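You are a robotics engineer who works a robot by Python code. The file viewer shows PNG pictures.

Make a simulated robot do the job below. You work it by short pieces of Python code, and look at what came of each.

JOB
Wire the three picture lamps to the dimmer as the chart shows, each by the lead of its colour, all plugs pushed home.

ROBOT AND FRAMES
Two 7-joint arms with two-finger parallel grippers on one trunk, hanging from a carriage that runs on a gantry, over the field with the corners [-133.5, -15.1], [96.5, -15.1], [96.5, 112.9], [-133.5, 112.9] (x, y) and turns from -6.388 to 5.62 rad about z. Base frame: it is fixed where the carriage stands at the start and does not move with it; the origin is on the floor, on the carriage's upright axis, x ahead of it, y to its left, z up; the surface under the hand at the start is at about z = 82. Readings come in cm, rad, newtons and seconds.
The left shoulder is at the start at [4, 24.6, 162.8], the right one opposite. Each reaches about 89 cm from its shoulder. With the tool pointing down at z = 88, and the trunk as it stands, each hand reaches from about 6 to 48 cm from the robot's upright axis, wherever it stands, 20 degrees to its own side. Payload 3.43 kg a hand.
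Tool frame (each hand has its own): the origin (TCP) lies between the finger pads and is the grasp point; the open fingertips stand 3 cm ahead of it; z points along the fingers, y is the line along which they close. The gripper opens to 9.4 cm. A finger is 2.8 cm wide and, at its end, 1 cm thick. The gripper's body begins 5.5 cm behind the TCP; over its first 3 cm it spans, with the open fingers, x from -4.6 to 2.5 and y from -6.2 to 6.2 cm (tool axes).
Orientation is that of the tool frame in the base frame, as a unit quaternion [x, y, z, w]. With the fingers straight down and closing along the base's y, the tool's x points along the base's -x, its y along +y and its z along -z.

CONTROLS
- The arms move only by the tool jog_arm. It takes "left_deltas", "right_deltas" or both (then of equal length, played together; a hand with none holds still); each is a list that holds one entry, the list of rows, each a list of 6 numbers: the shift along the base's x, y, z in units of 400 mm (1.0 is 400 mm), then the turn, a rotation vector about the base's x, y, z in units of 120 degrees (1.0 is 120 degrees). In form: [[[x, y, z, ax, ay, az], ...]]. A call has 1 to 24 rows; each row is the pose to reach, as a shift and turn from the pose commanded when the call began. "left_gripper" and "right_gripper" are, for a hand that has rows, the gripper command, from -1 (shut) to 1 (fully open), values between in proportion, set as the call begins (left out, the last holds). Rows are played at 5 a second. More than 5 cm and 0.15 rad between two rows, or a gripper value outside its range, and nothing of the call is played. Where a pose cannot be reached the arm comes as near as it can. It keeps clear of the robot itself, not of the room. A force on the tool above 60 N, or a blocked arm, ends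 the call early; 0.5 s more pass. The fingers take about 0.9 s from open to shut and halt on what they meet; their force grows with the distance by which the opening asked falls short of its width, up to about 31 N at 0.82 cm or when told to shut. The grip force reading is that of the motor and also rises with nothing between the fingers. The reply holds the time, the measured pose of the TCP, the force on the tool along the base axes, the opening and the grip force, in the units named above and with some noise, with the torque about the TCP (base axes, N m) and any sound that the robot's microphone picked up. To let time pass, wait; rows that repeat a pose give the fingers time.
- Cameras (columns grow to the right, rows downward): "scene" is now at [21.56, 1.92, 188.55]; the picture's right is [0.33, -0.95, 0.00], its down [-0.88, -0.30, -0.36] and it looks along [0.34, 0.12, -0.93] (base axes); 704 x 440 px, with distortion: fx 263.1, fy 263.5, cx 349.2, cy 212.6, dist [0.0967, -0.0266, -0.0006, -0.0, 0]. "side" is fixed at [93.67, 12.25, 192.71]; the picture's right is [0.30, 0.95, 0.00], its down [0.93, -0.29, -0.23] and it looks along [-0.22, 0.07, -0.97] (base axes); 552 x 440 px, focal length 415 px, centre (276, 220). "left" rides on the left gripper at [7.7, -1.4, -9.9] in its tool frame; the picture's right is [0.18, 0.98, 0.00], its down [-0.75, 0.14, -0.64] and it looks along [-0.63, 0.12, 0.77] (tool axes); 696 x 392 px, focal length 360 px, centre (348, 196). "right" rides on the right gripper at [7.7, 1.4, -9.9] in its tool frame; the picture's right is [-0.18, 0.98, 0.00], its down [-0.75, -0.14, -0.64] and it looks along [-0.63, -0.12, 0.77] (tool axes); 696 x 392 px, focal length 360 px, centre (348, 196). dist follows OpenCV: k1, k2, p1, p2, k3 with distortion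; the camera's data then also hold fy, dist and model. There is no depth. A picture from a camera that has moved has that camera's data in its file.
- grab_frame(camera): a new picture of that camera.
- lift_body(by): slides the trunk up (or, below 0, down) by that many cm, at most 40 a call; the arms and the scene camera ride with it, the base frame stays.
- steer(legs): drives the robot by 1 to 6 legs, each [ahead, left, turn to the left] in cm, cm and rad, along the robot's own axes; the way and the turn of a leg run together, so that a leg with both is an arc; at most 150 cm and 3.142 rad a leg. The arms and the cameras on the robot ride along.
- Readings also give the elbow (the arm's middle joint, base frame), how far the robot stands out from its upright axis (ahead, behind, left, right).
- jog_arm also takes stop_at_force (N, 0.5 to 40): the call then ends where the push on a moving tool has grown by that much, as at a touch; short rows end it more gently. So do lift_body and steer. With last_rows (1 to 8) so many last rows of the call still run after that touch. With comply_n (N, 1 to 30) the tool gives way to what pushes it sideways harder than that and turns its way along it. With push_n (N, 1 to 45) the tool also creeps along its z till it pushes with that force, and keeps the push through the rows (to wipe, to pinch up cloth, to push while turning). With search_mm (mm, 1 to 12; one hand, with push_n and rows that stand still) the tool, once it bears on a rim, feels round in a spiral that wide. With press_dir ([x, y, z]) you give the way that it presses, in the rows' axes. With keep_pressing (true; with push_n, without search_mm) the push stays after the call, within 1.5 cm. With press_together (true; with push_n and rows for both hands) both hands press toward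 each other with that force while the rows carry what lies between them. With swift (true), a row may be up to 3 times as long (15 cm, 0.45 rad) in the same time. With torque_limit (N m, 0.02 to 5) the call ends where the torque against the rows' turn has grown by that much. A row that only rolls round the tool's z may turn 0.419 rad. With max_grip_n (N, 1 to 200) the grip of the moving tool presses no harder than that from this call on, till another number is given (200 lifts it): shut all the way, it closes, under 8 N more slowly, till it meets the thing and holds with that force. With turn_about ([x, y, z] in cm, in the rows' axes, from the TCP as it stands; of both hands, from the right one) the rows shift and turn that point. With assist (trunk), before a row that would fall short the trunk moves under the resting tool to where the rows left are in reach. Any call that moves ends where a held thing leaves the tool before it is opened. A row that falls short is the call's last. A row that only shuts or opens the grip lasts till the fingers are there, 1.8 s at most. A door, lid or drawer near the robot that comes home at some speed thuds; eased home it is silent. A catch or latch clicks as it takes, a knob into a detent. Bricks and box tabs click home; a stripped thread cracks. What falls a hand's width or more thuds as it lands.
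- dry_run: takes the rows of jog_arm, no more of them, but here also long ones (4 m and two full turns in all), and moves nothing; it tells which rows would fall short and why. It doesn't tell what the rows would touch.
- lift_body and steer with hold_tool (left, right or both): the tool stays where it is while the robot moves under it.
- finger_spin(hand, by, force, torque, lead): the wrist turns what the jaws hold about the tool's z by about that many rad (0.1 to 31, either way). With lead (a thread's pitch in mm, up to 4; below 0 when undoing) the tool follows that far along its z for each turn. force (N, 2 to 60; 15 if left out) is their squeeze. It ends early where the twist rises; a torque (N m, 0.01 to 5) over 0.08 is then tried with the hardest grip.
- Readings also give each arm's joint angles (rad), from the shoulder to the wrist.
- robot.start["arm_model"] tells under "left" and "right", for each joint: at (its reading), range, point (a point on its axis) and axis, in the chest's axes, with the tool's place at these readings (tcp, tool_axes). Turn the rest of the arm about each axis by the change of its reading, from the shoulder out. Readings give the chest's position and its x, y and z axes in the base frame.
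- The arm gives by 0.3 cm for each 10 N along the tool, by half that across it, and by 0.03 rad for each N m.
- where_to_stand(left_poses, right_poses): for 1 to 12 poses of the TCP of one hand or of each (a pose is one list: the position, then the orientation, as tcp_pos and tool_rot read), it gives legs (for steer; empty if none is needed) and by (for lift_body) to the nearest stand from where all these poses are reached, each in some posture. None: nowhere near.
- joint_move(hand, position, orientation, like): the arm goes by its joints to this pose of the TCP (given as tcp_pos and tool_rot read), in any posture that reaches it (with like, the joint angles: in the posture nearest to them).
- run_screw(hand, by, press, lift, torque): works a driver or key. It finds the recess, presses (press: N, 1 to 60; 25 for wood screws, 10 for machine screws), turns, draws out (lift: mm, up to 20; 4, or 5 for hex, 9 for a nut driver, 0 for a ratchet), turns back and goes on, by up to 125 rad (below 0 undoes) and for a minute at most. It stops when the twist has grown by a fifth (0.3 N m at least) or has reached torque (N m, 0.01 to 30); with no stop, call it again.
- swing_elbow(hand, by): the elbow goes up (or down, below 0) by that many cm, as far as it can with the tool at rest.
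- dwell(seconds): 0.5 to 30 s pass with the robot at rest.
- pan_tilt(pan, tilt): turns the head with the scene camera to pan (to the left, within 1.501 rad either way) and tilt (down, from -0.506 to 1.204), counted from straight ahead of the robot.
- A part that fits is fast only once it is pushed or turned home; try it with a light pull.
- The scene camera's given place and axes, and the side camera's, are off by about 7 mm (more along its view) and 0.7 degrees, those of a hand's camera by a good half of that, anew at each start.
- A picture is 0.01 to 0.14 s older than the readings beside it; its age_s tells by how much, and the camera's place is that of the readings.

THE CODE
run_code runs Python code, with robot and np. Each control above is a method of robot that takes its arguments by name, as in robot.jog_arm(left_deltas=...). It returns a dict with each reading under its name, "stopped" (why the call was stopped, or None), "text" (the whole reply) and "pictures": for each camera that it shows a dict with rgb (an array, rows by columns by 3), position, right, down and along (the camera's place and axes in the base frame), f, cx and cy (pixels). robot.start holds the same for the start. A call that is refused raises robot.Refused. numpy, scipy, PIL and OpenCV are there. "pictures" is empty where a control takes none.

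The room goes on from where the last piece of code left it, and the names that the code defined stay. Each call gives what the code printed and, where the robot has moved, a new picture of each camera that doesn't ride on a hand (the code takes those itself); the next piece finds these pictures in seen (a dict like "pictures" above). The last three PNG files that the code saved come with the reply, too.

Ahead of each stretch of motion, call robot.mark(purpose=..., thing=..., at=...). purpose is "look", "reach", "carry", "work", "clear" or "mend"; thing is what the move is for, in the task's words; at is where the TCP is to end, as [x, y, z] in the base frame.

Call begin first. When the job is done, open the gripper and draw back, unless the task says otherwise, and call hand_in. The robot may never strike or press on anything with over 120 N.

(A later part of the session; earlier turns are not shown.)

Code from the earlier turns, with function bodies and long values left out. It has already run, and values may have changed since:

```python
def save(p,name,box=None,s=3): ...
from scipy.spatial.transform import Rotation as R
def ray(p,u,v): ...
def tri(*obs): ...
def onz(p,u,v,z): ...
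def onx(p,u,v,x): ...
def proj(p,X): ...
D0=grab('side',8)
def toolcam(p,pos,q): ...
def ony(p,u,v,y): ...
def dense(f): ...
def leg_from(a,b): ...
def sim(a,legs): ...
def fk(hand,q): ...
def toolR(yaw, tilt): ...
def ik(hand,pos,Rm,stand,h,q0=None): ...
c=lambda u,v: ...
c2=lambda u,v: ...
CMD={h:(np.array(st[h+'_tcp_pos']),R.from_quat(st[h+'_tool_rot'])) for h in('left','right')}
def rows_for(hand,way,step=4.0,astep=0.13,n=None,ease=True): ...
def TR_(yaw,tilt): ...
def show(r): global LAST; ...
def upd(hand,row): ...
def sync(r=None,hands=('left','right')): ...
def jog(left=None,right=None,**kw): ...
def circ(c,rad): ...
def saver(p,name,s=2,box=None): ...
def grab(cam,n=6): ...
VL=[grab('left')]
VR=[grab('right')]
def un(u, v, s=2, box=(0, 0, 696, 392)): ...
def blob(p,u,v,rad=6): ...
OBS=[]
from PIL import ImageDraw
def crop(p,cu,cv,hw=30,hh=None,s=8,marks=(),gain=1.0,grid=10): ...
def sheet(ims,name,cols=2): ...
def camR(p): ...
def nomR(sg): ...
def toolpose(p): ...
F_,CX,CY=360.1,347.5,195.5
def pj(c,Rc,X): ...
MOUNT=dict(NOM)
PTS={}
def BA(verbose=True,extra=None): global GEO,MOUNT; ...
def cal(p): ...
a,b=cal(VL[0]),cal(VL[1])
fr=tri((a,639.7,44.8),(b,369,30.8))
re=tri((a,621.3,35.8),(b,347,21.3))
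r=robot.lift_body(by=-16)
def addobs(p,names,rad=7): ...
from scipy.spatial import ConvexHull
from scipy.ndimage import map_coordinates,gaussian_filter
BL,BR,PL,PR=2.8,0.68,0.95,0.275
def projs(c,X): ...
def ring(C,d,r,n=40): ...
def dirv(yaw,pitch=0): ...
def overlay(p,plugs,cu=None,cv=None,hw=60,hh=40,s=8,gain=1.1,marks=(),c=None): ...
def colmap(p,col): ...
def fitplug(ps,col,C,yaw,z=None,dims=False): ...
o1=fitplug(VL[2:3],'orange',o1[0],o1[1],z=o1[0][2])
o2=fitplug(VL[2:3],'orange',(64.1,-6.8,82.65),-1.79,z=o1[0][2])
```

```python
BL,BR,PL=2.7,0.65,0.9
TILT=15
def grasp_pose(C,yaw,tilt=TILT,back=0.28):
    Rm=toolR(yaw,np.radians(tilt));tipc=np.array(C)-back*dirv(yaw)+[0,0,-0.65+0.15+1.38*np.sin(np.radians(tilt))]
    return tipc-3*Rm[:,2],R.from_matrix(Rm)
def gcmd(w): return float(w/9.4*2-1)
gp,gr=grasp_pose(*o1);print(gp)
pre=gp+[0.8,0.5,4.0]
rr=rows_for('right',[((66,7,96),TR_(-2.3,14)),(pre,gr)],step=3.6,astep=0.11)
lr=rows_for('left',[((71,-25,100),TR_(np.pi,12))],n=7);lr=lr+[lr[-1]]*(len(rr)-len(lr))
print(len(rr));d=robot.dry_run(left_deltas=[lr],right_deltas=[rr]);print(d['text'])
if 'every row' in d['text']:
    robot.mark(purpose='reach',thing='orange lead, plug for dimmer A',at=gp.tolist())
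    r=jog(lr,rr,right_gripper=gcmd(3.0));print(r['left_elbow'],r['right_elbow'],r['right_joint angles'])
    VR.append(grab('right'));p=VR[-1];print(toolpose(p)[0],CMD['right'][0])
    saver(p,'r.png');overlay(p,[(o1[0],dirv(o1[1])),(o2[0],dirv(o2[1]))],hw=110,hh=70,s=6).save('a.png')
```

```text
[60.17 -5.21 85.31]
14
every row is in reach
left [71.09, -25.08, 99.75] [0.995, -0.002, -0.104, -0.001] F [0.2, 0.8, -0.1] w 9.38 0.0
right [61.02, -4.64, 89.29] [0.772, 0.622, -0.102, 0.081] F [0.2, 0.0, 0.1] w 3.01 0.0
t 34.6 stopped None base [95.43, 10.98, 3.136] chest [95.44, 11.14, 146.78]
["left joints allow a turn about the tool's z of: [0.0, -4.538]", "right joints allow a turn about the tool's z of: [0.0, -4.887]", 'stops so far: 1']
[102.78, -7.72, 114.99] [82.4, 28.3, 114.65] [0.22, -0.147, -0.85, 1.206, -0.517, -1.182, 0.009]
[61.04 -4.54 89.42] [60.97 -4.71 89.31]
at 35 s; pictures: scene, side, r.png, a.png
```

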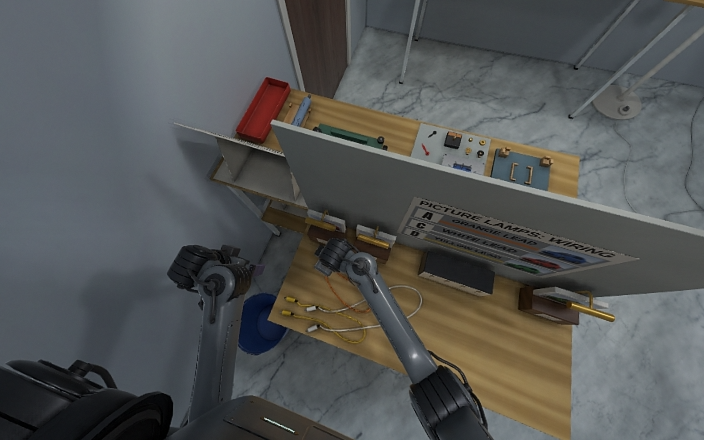

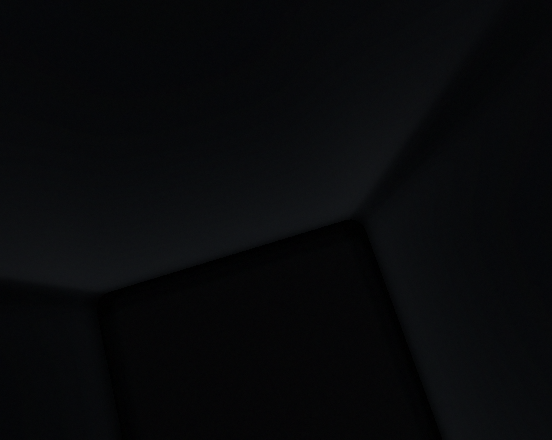

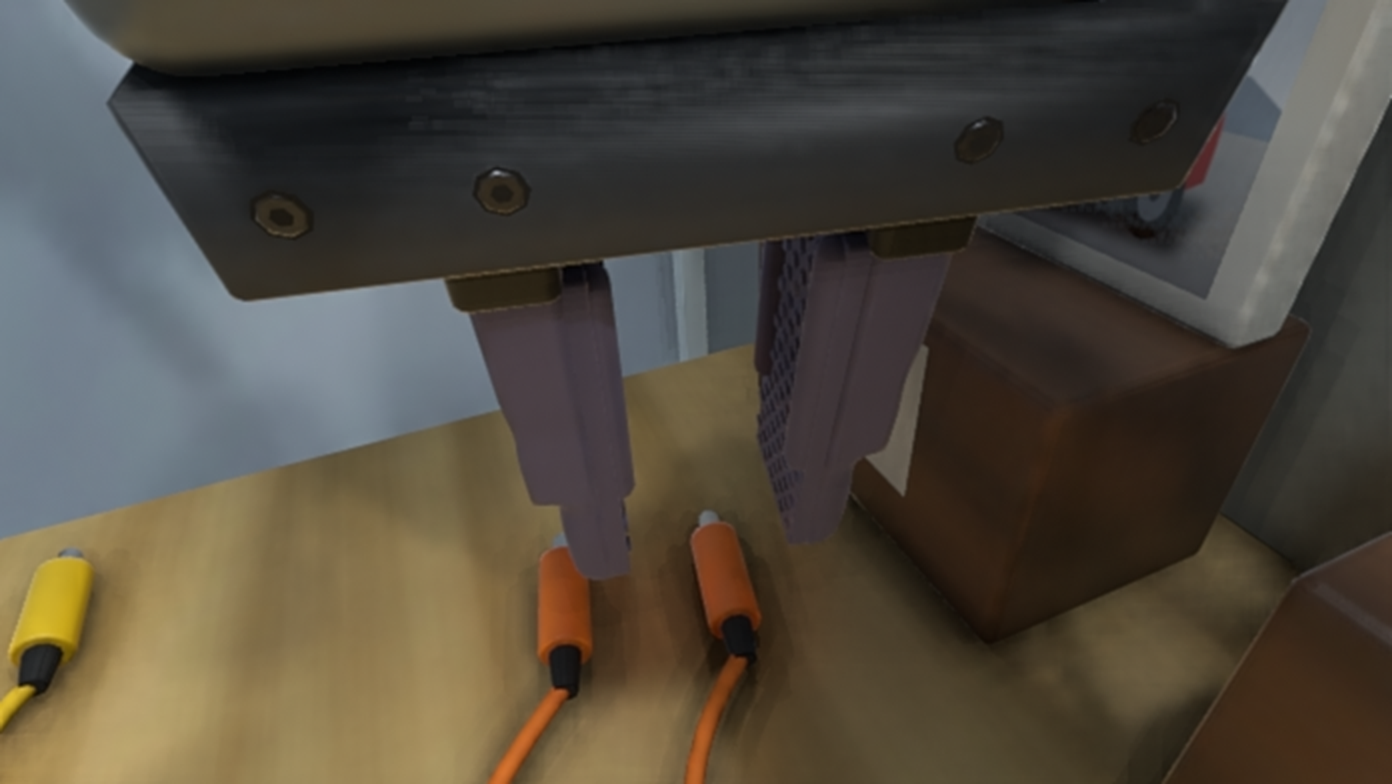

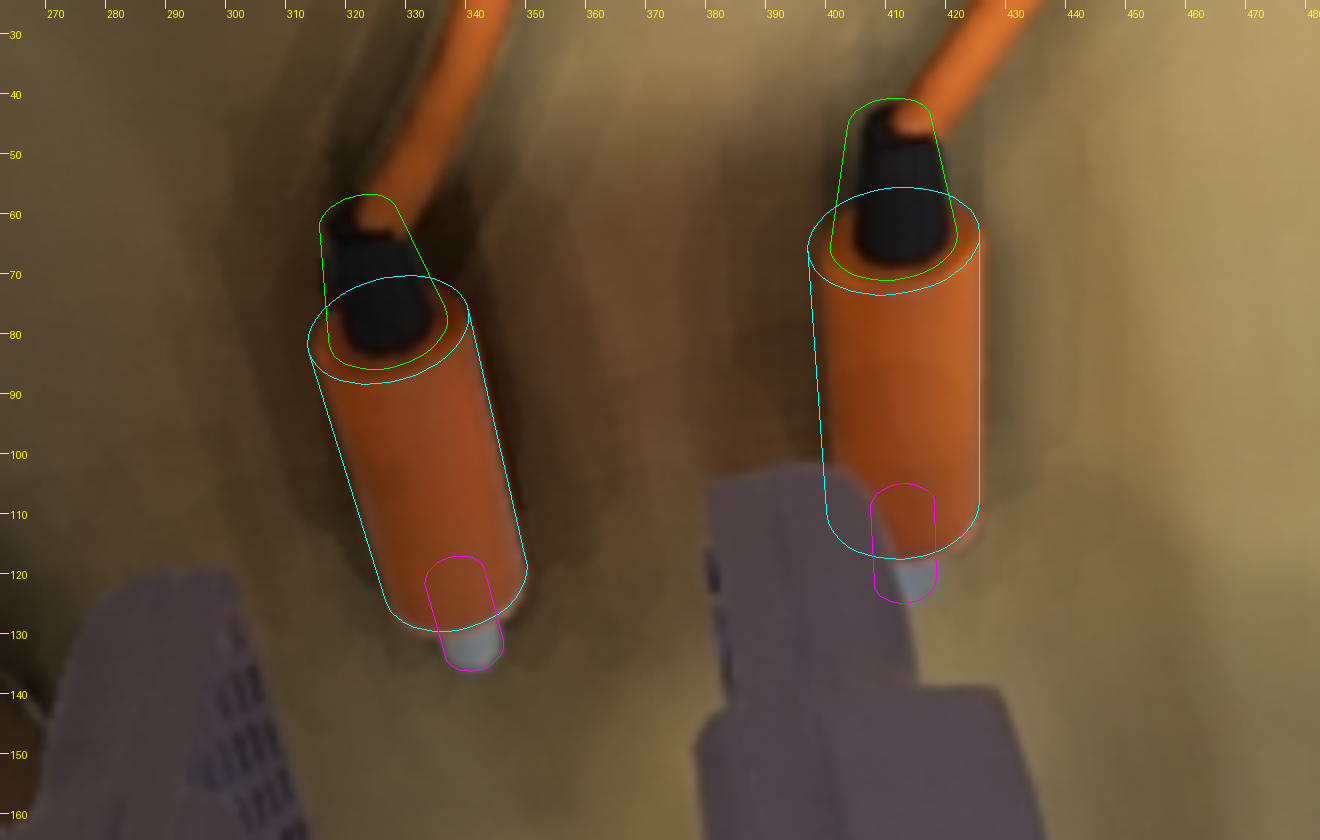

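```python
def csync(hand,p=None):
    p=p or grab(hand,1);t0,Rt=toolpose(p);CMD[hand]=(t0,R.from_matrix(Rt));return p
Z6=[0.]*6
def J(hand,rows,grip=None,**kw):
    if grip is not None:kw[hand+'_gripper']=grip
    return jog(**{hand:rows},**kw)
def intool(p):
    c0,Rc=MOUNT[p['cam']];return dict(position=c0,right=Rc[:,0],down=Rc[:,1],along=Rc[:,2],f=F_,cx=CX,cy=CY)
csync('right',VR[-1])
r=J('right',rows_for('right',[(gp+[0.1,0.1,1.6],gr),(gp,gr)],n=6),stop_at_force=5)
p=csync('right');print('at',CMD['right'][0],'want',gp)
if not r['stopped']:
    r=J('right',[Z6],grip=-1)
    p=grab('right');t0,Rt=toolpose(p);print(t0)
    HC,HD=Rt.T@(o1[0]-t0),Rt.T@dirv(o1[1]);print(HC,HD)
    saver(p,'r.png');overlay(p,[(o1[0],dirv(o1[1]))],hw=60,hh=60,s=9,gain=1.6).save('a.png')
```

```text
left [71.06, -25.1, 99.76] [0.995, -0.002, -0.104, -0.001] F [0.3, -1.1, 0.7] w 9.38 0.0
right [60.06, -5.28, 85.25] [0.772, 0.622, -0.102, 0.081] F [0.9, 0.9, 2.8] w 3.02 0.4
t 37.1 stopped None base [95.43, 10.98, 3.136] chest [95.49, 11.04, 146.81]
["right joints allow a turn about the tool's z of: [0.0, -4.189]", 'stops so far: 1']
at [59.94 -5.22 85.37] want [60.17 -5.21 85.31]
left [71.06, -25.1, 99.75] [0.995, -0.002, -0.104, -0.001] F [-0.2, 1.2, 0.1] w 9.38 0.1
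right [60.06, -5.25, 85.25] [0.773, 0.621, -0.102, 0.083] F [-1.4, 0.9, 3.3] w 1.11 30.9
t 37.9 stopped None base [95.43, 10.98, 3.136] chest [95.49, 11.04, 146.8]
["right joints allow a turn about the tool's z of: [0.0, -4.189]", 'stops so far: 1']
[59.85 -5.31 85.23]
[-0.16  0.29  2.82] [-0.97  0.    0.26]
at 38 s; pictures: scene, side, r.png, a.png
```

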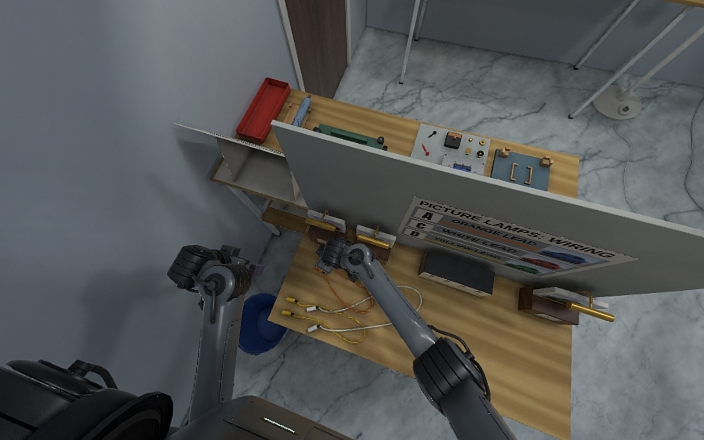

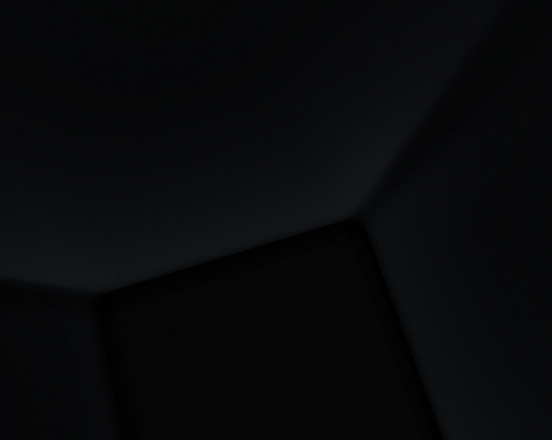

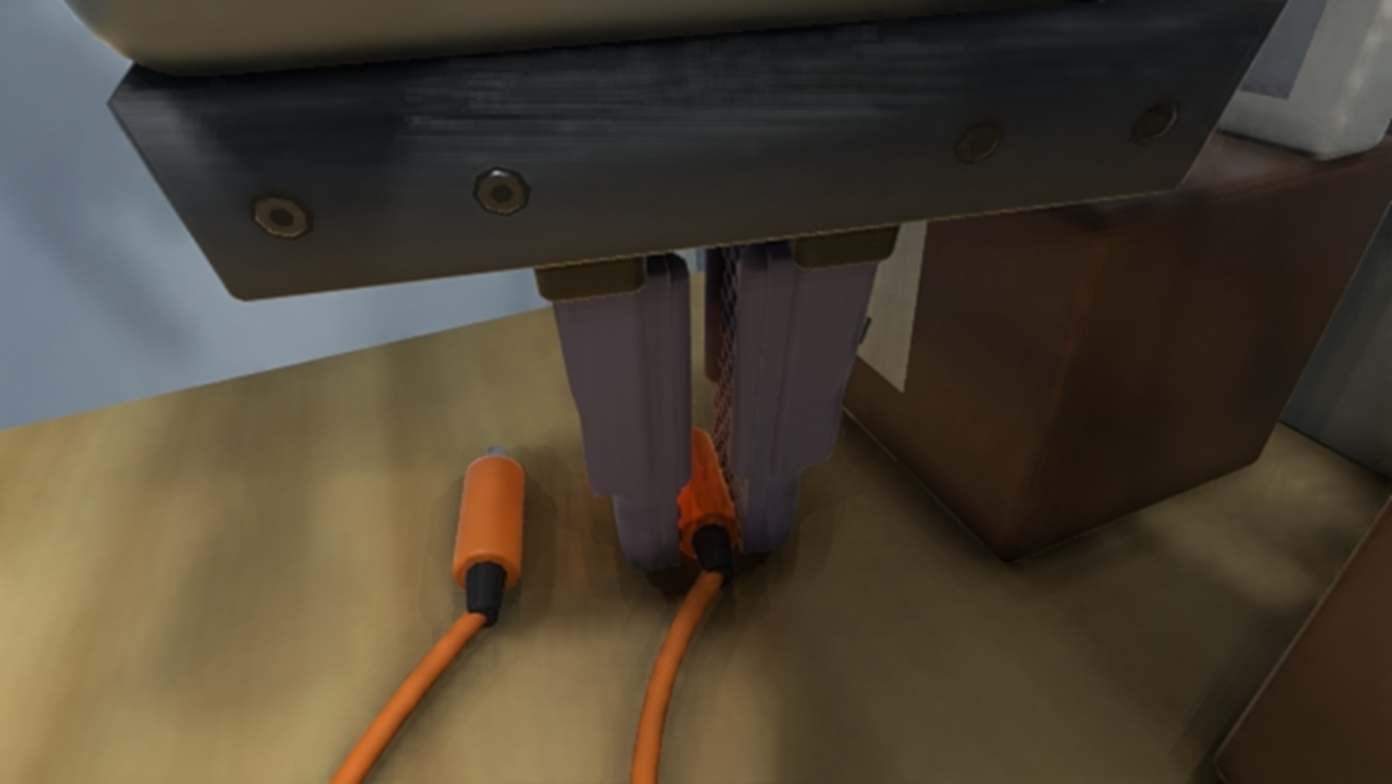

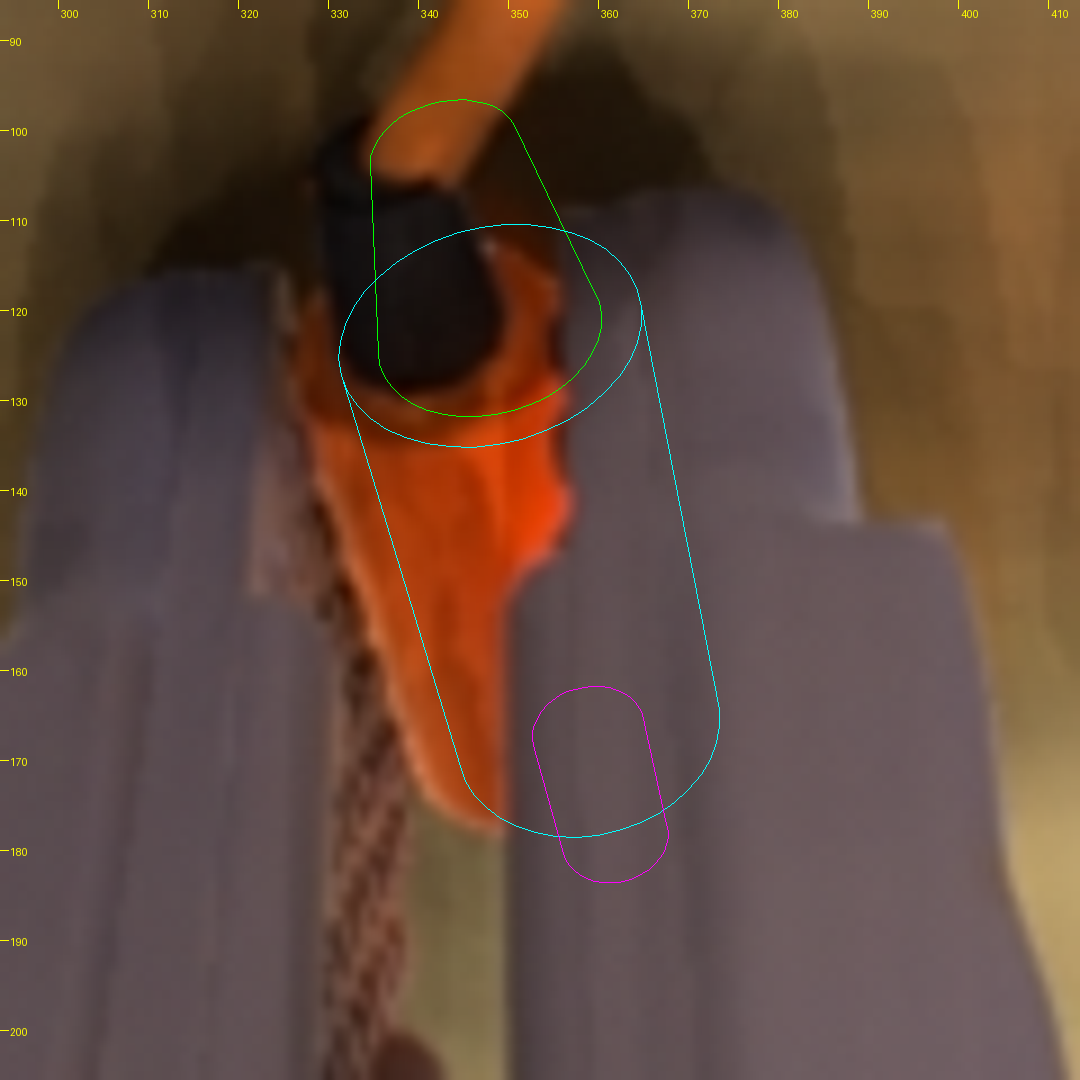

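```python
HC=np.array([-0.16,0,2.78]);HD=np.array([-np.cos(np.radians(15)),0,np.sin(np.radians(15))])
def ins_pose(sock,HC,HD,gap):
    # tool pose with the pin's tip 'gap' cm in front of the socket, plug level and along -x
    tilt=np.arctan2(HD[2],-HD[0]);Rm=toolR(np.pi,tilt);tip=HC+(BL/2+PL)*HD
    return np.array(sock)+[gap,0,0]-Rm@tip,R.from_matrix(Rm)
CMD['right']=(np.array([60.02,-5.26,85.22]),gr)
ip,ir=ins_pose(PTS['A'],HC,HD,1.5);print(ip)
rr=rows_for('right',[(gp+[0.8,0.6,3.5],gr),((65,10,92),TR_(-2.5,15)),((64,24,90),TR_(-3.08,15)),(ip,ir)],step=2.8,astep=0.1)
print(len(rr));d=robot.dry_run(right_deltas=[rr]);print(d['text'])
if 'every row' in d['text']:
    robot.mark(purpose='carry',thing='orange lead, plug to dimmer A',at=ip.tolist())
    r=J('right',rr)
    VR.append(grab('right'));p=VR[-1];print(toolpose(p)[0],CMD['right'][0])
    saver(p,'r.png');overlay(p,[(HC,HD)],hw=60,hh=60,s=9,gain=1.4,c=intool(p),marks=[proj(cal(p),PTS['A'])]).save('a.png')
```

```text
[59.7  27.97 88.94]
18
every row is in reach
left [71.1, -25.1, 99.76] [0.995, -0.002, -0.104, -0.001] F [0.4, -0.3, 0.3] w 9.38 0.2
right [59.56, 28.02, 89.1] [0.991, 0.0, -0.131, 0.001] F [-0.3, -0.2, -0.8] w 1.14 31.2
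t 42.0 stopped None base [95.44, 10.98, 3.136] chest [95.51, 11.04, 146.81]
["right joints allow a turn about the tool's z of: [2.443, -5.76]", 'stops so far: 1']
[59.58 28.07 89.2 ] [59.7  27.97 88.94]
at 42 s; pictures: scene, side, r.png, a.png
```

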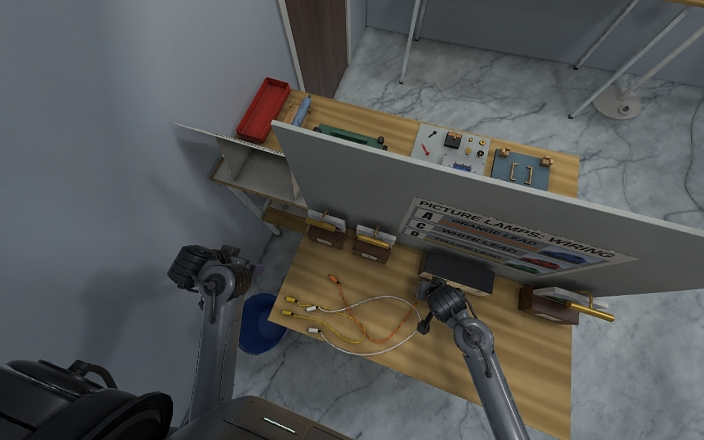

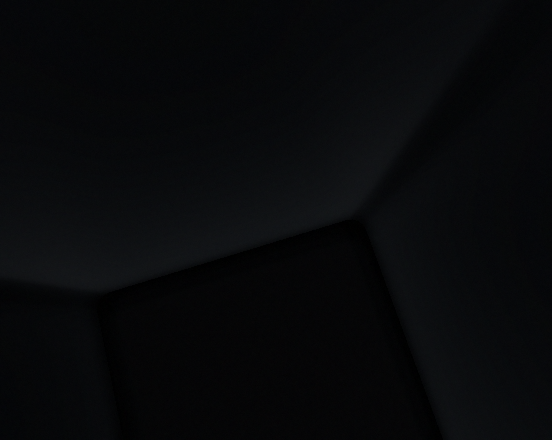

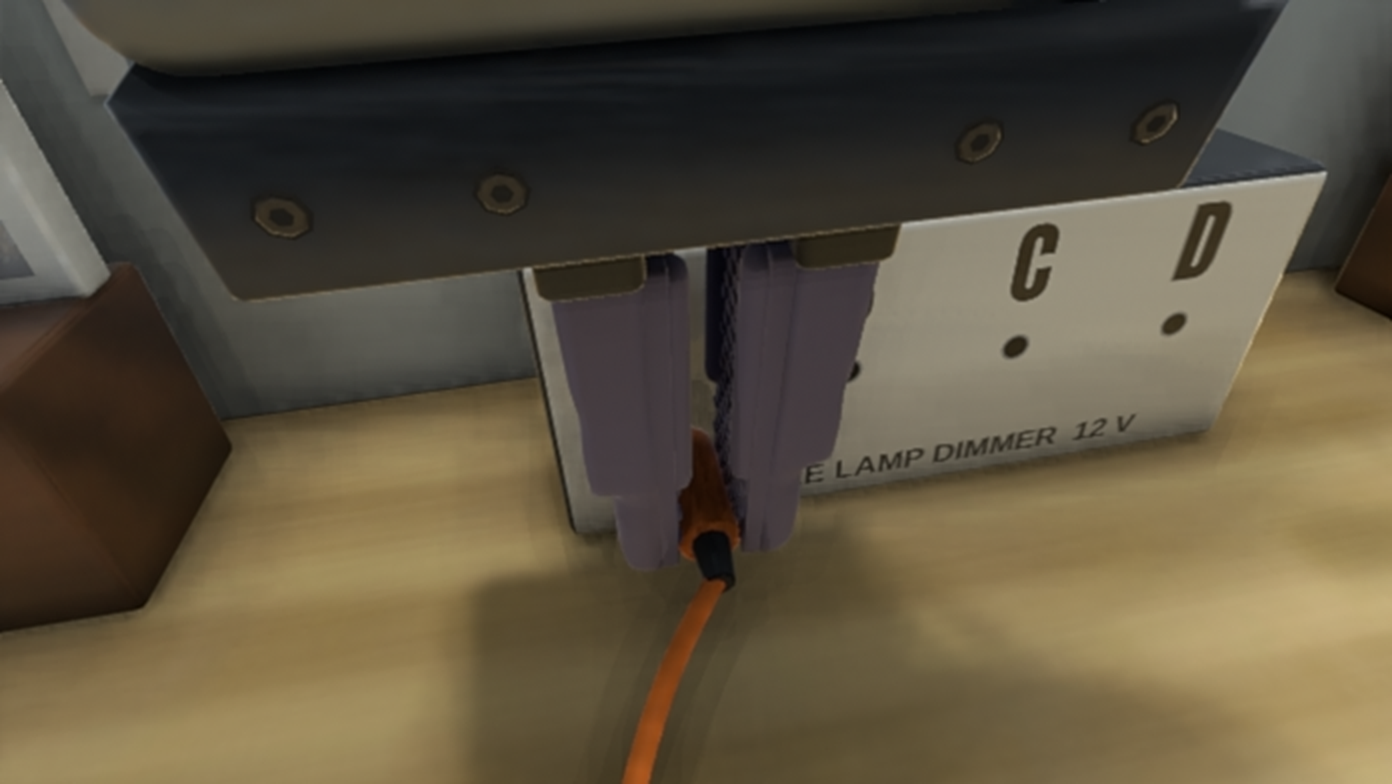

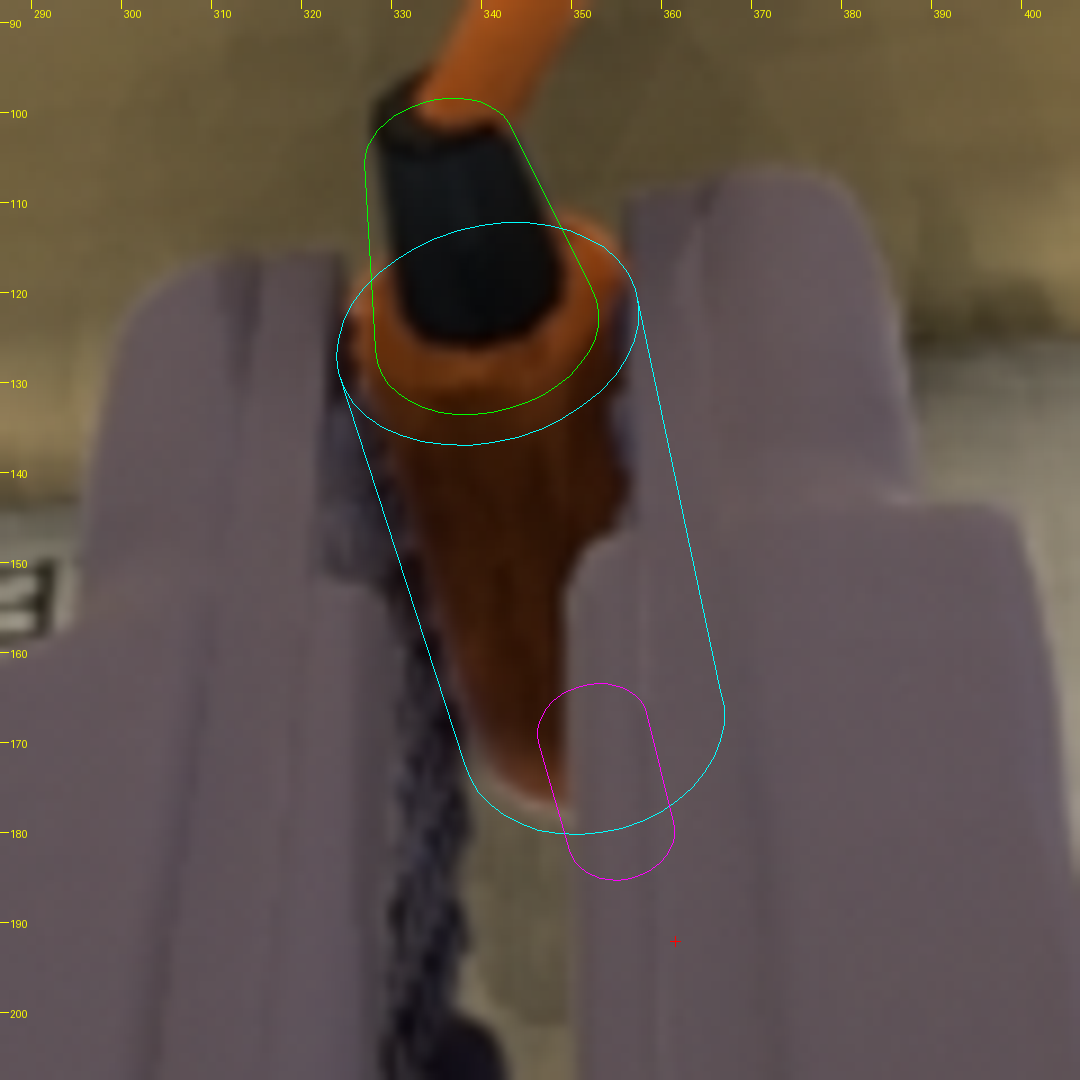

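```python
Sx=grab('scene',8);save(Sx,'s.png',(260,220,500,380),6)
addobs(VR[-1],['C','D'],rad=10);BA()
Lx=grab('left');saver(Lx,'l.png')
```

```text
C pred [188.65 216.33] seen [187.81 217.95]
D pred [109.17 227.8 ] seen [108.51 229.45]
cost 30.5 mountL [-0.07 -0.23  0.14] [0.2  0.14 0.2 ] mountR [0.03 0.04 0.09] [-0.03 -0.37 -0.04] geo [ 1.37  2.97  0.01  2.36 -6.23  3.91  2.15]
rms px finger 0.57 screws 0.47 pts 0.10 max 0.22
red [55.13 -8.14 86.41] [0.15 0.06 0.15]
blue [55.11  7.87 86.39] [0.14 0.05 0.14]
A [55.07 27.98 86.34] [0.14 0.05 0.15]
B [55.05 32.61 86.28] [0.13 0.05 0.13]
C [55.07 37.21 86.31] [0.12 0.05 0.12]
D [55.07 41.82 86.31] [0.12 0.06 0.12]
green [55.1  61.91 86.33] [0.13 0.08 0.14]
at 42 s; pictures: s.png, l.png
```

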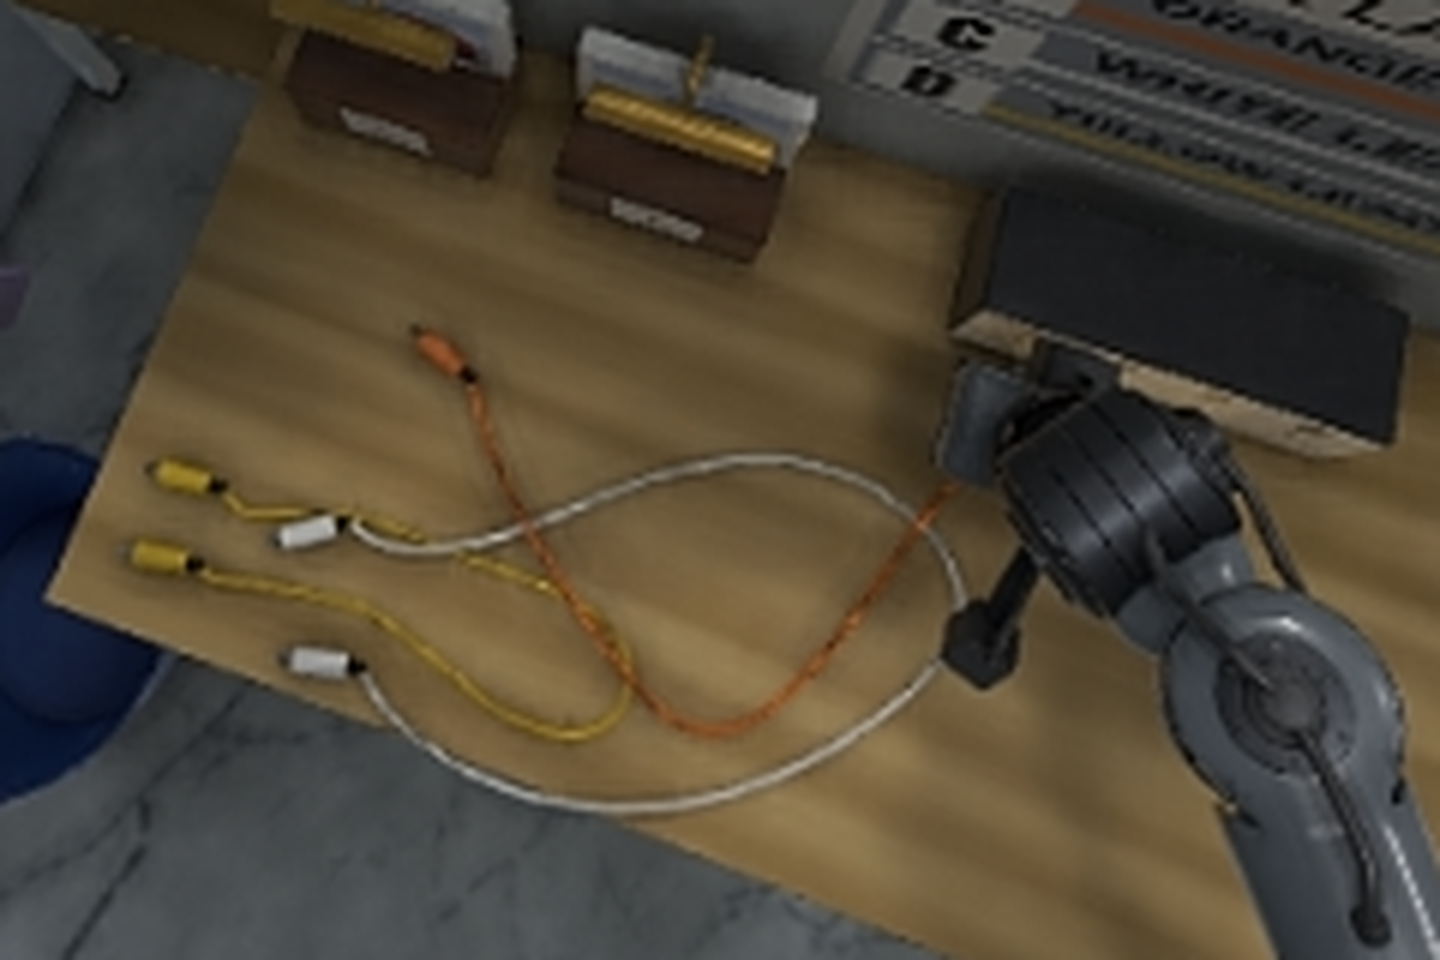

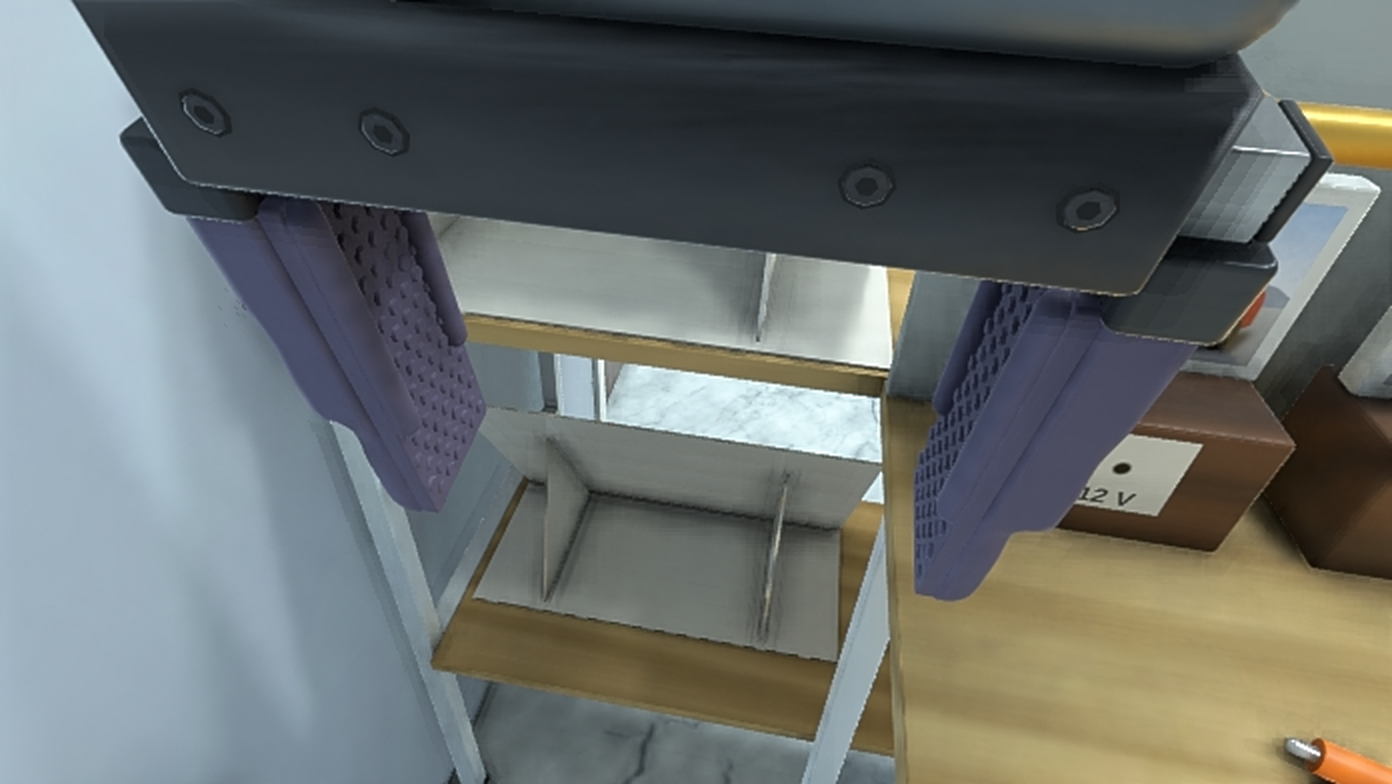

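```python
def held(back,low,pitch,base=(-0.16,0,2.78)):
    Rm=toolR(0,np.radians(15));C=np.array(base)+Rm.T@np.array([-back,0,-low]);a=np.radians(15-pitch)
    return C,np.array([-np.cos(a),0,np.sin(a)])
HC,HD=held(0.08,0.12,2)
p=VR[-1];overlay(p,[(HC,HD)],hw=60,hh=60,s=9,gain=1.4,c=intool(p)).save('a.png')
def wsync(hand,p):
    c,Rc=p['W'];c0,R0_=MOUNT[hand];Rt=Rc@R0_.T;CMD[hand]=(c-Rt@c0,R.from_matrix(Rt));print('pose',CMD[hand][0],CMD[hand][1].as_quat())
wsync('right',p)
SA=np.array([55.08,27.98,86.32])
a0=ins_pose(SA,HC,HD,0.5);a1=ins_pose(SA,HC,HD,-1.1);print(a0[0],a1[0],'home',ins_pose(SA,HC,HD,-PL)[0])
def line(hand,poses):
    p0,r0=CMD[hand];return [list(map(float,np.r_[(np.array(p_)-p0)/40,(r_*r0.inv()).as_rotvec()/np.radians(120)])) for p_,r_ in poses]
robot.mark(purpose='work',thing='orange plug into dimmer A',at=a1[0].tolist())
r=J('right',line('right',[ins_pose(SA,HC,HD,g) for g in(1.0,0.6,0.35,0.15,0,-.15,-.3,-.45,-.6,-.75,-.9,-1.0)]),stop_at_force=5)
print(r['right_ft_torque'])
p=grab('right');print(toolpose(p)[0]);saver(p,'r.png')
```

```text
pose [59.59 28.05 89.18] [ 0.99 -0.   -0.13  0.  ]
[58.53 27.98 89.11] [56.93 27.98 89.11] home [57.13 27.98 89.11]
left [71.13, -25.1, 99.74] [0.995, -0.002, -0.104, -0.001] F [0.6, 0.8, 0.5] w 9.38 0.0
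right [58.31, 27.9, 88.83] [0.994, 0.0, -0.111, -0.002] F [2.3, 0.9, 0.6] w 1.14 31.1
t 43.8 stopped stopped in row 7 (right hand): the force on the tool changed by as much as was asked; the commanded pose now lies on the row's line, as far along as the tool got base [95.43, 10.98, 3.136] chest [95.53, 11.04, 146.81]
["right joints allow a turn about the tool's z of: [2.443, -5.76]", 'stops so far: 1', "stopped in row 7 (right hand): the force on the tool changed by as much as was asked; the commanded pose now lies on the row's line, as far along as the tool got"]
[0.03, -0.11, -0.04]
[58.25 27.78 88.86]
at 44 s; pictures: scene, side, a.png, r.png
```

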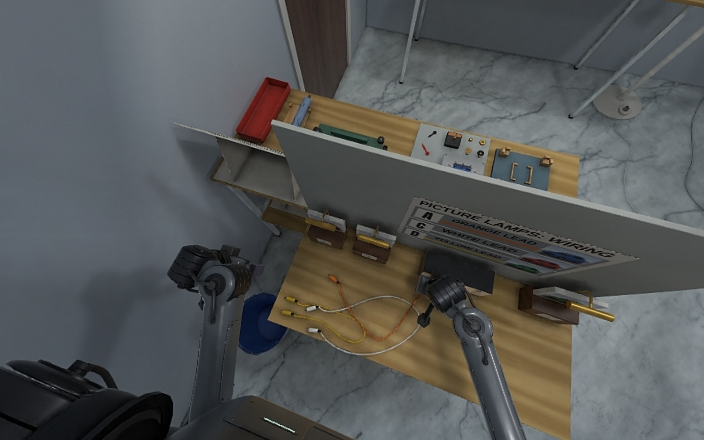

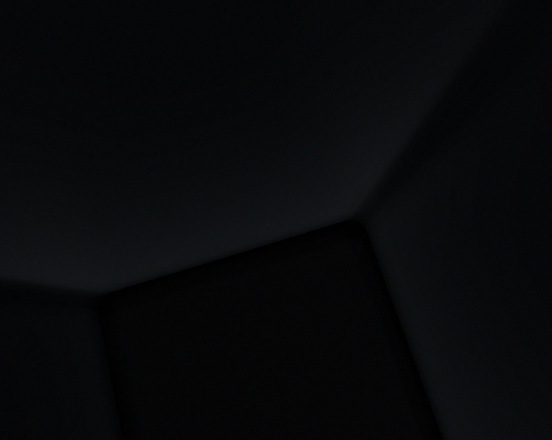

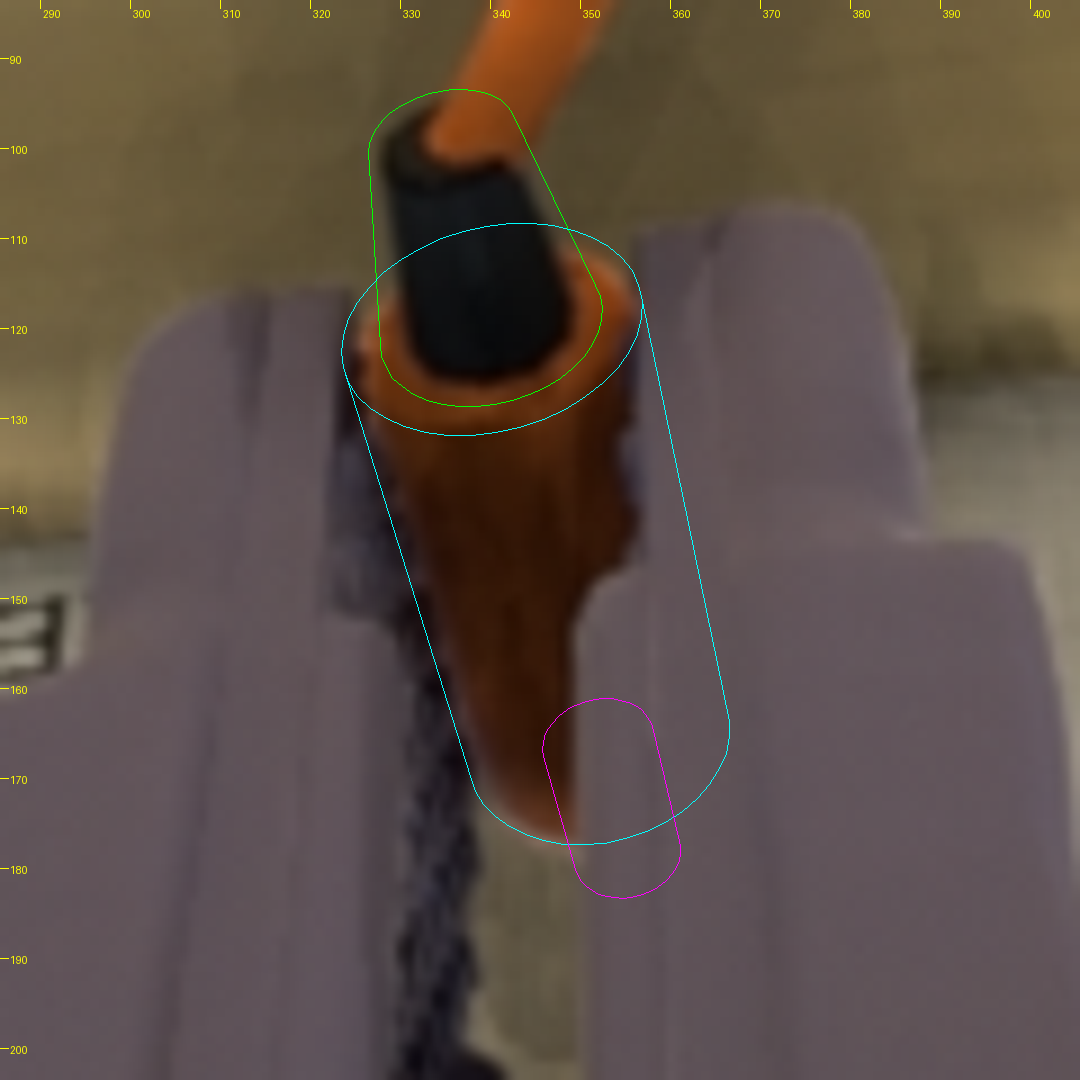

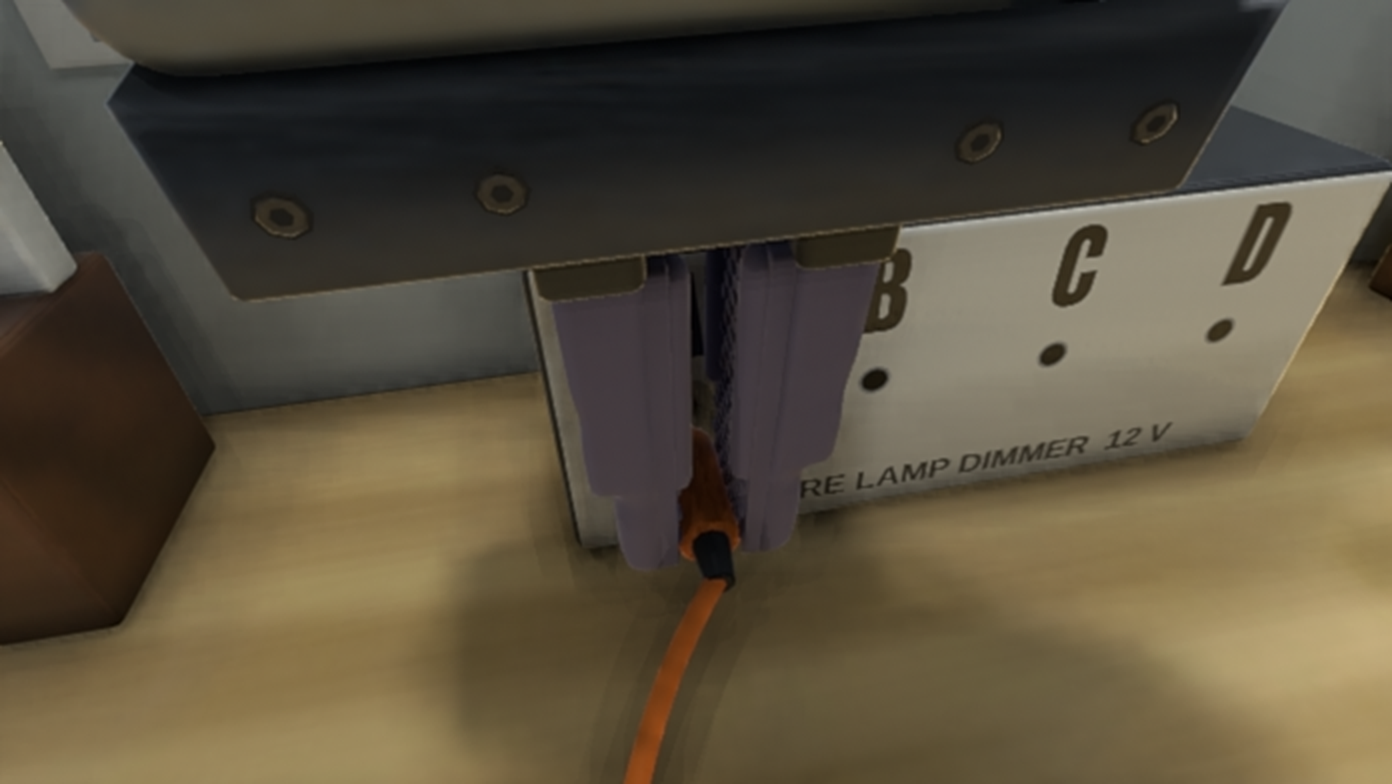

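```python
VR.append(p);addobs(p,['B','C','D'],rad=10);BA()
def wpose(p):
    c,Rc=p['W'];c0,R0_=MOUNT[p['cam']];Rt=Rc@R0_.T;return c-Rt@c0,Rt
t0,Rt=wpose(p);print(t0,'tip',t0+Rt@(HC+(BL/2+PL)*HD),'A',PTS['A'],'dir',Rt@HD)
sheet([crop(p,350,160,50,60,7,[proj(cal(p),PTS['A'])],1.5),crop(Lx,*un(1320,755),40,22,8),crop(p,*proj(cal(p),PTS['B']),20,20,14)],'a.png',2)
```

```text
B pred [257.37 200.01] seen [258.31 201.47]
C pred [168.23 212.91] seen [169.23 214.18]
D pred [ 84.63 224.83] seen [ 85.56 226.13]
cost 32.5 mountL [-0.07 -0.23  0.16] [0.2  0.07 0.2 ] mountR [0.04 0.04 0.11] [-0.04 -0.45 -0.05] geo [ 1.37  2.97 -0.    2.37 -6.22  3.91  2.15]
rms px finger 0.57 screws 0.47 pts 0.09 max 0.21
red [55.09 -8.15 86.42] [0.15 0.06 0.15]
blue [55.07  7.86 86.4 ] [0.13 0.05 0.14]
A [55.03 27.98 86.35] [0.13 0.05 0.15]
B [55.   32.6  86.29] [0.12 0.05 0.12]
C [55.02 37.21 86.31] [0.12 0.05 0.12]
D [55.03 41.82 86.32] [0.11 0.06 0.12]
green [55.05 61.91 86.33] [0.12 0.08 0.14]
[58.28 27.79 88.83] tip [55.34 27.81 86.03] A [55.03 27.98 86.35] dir [-1.  0. -0.]
at 44 s; pictures: a.png
```

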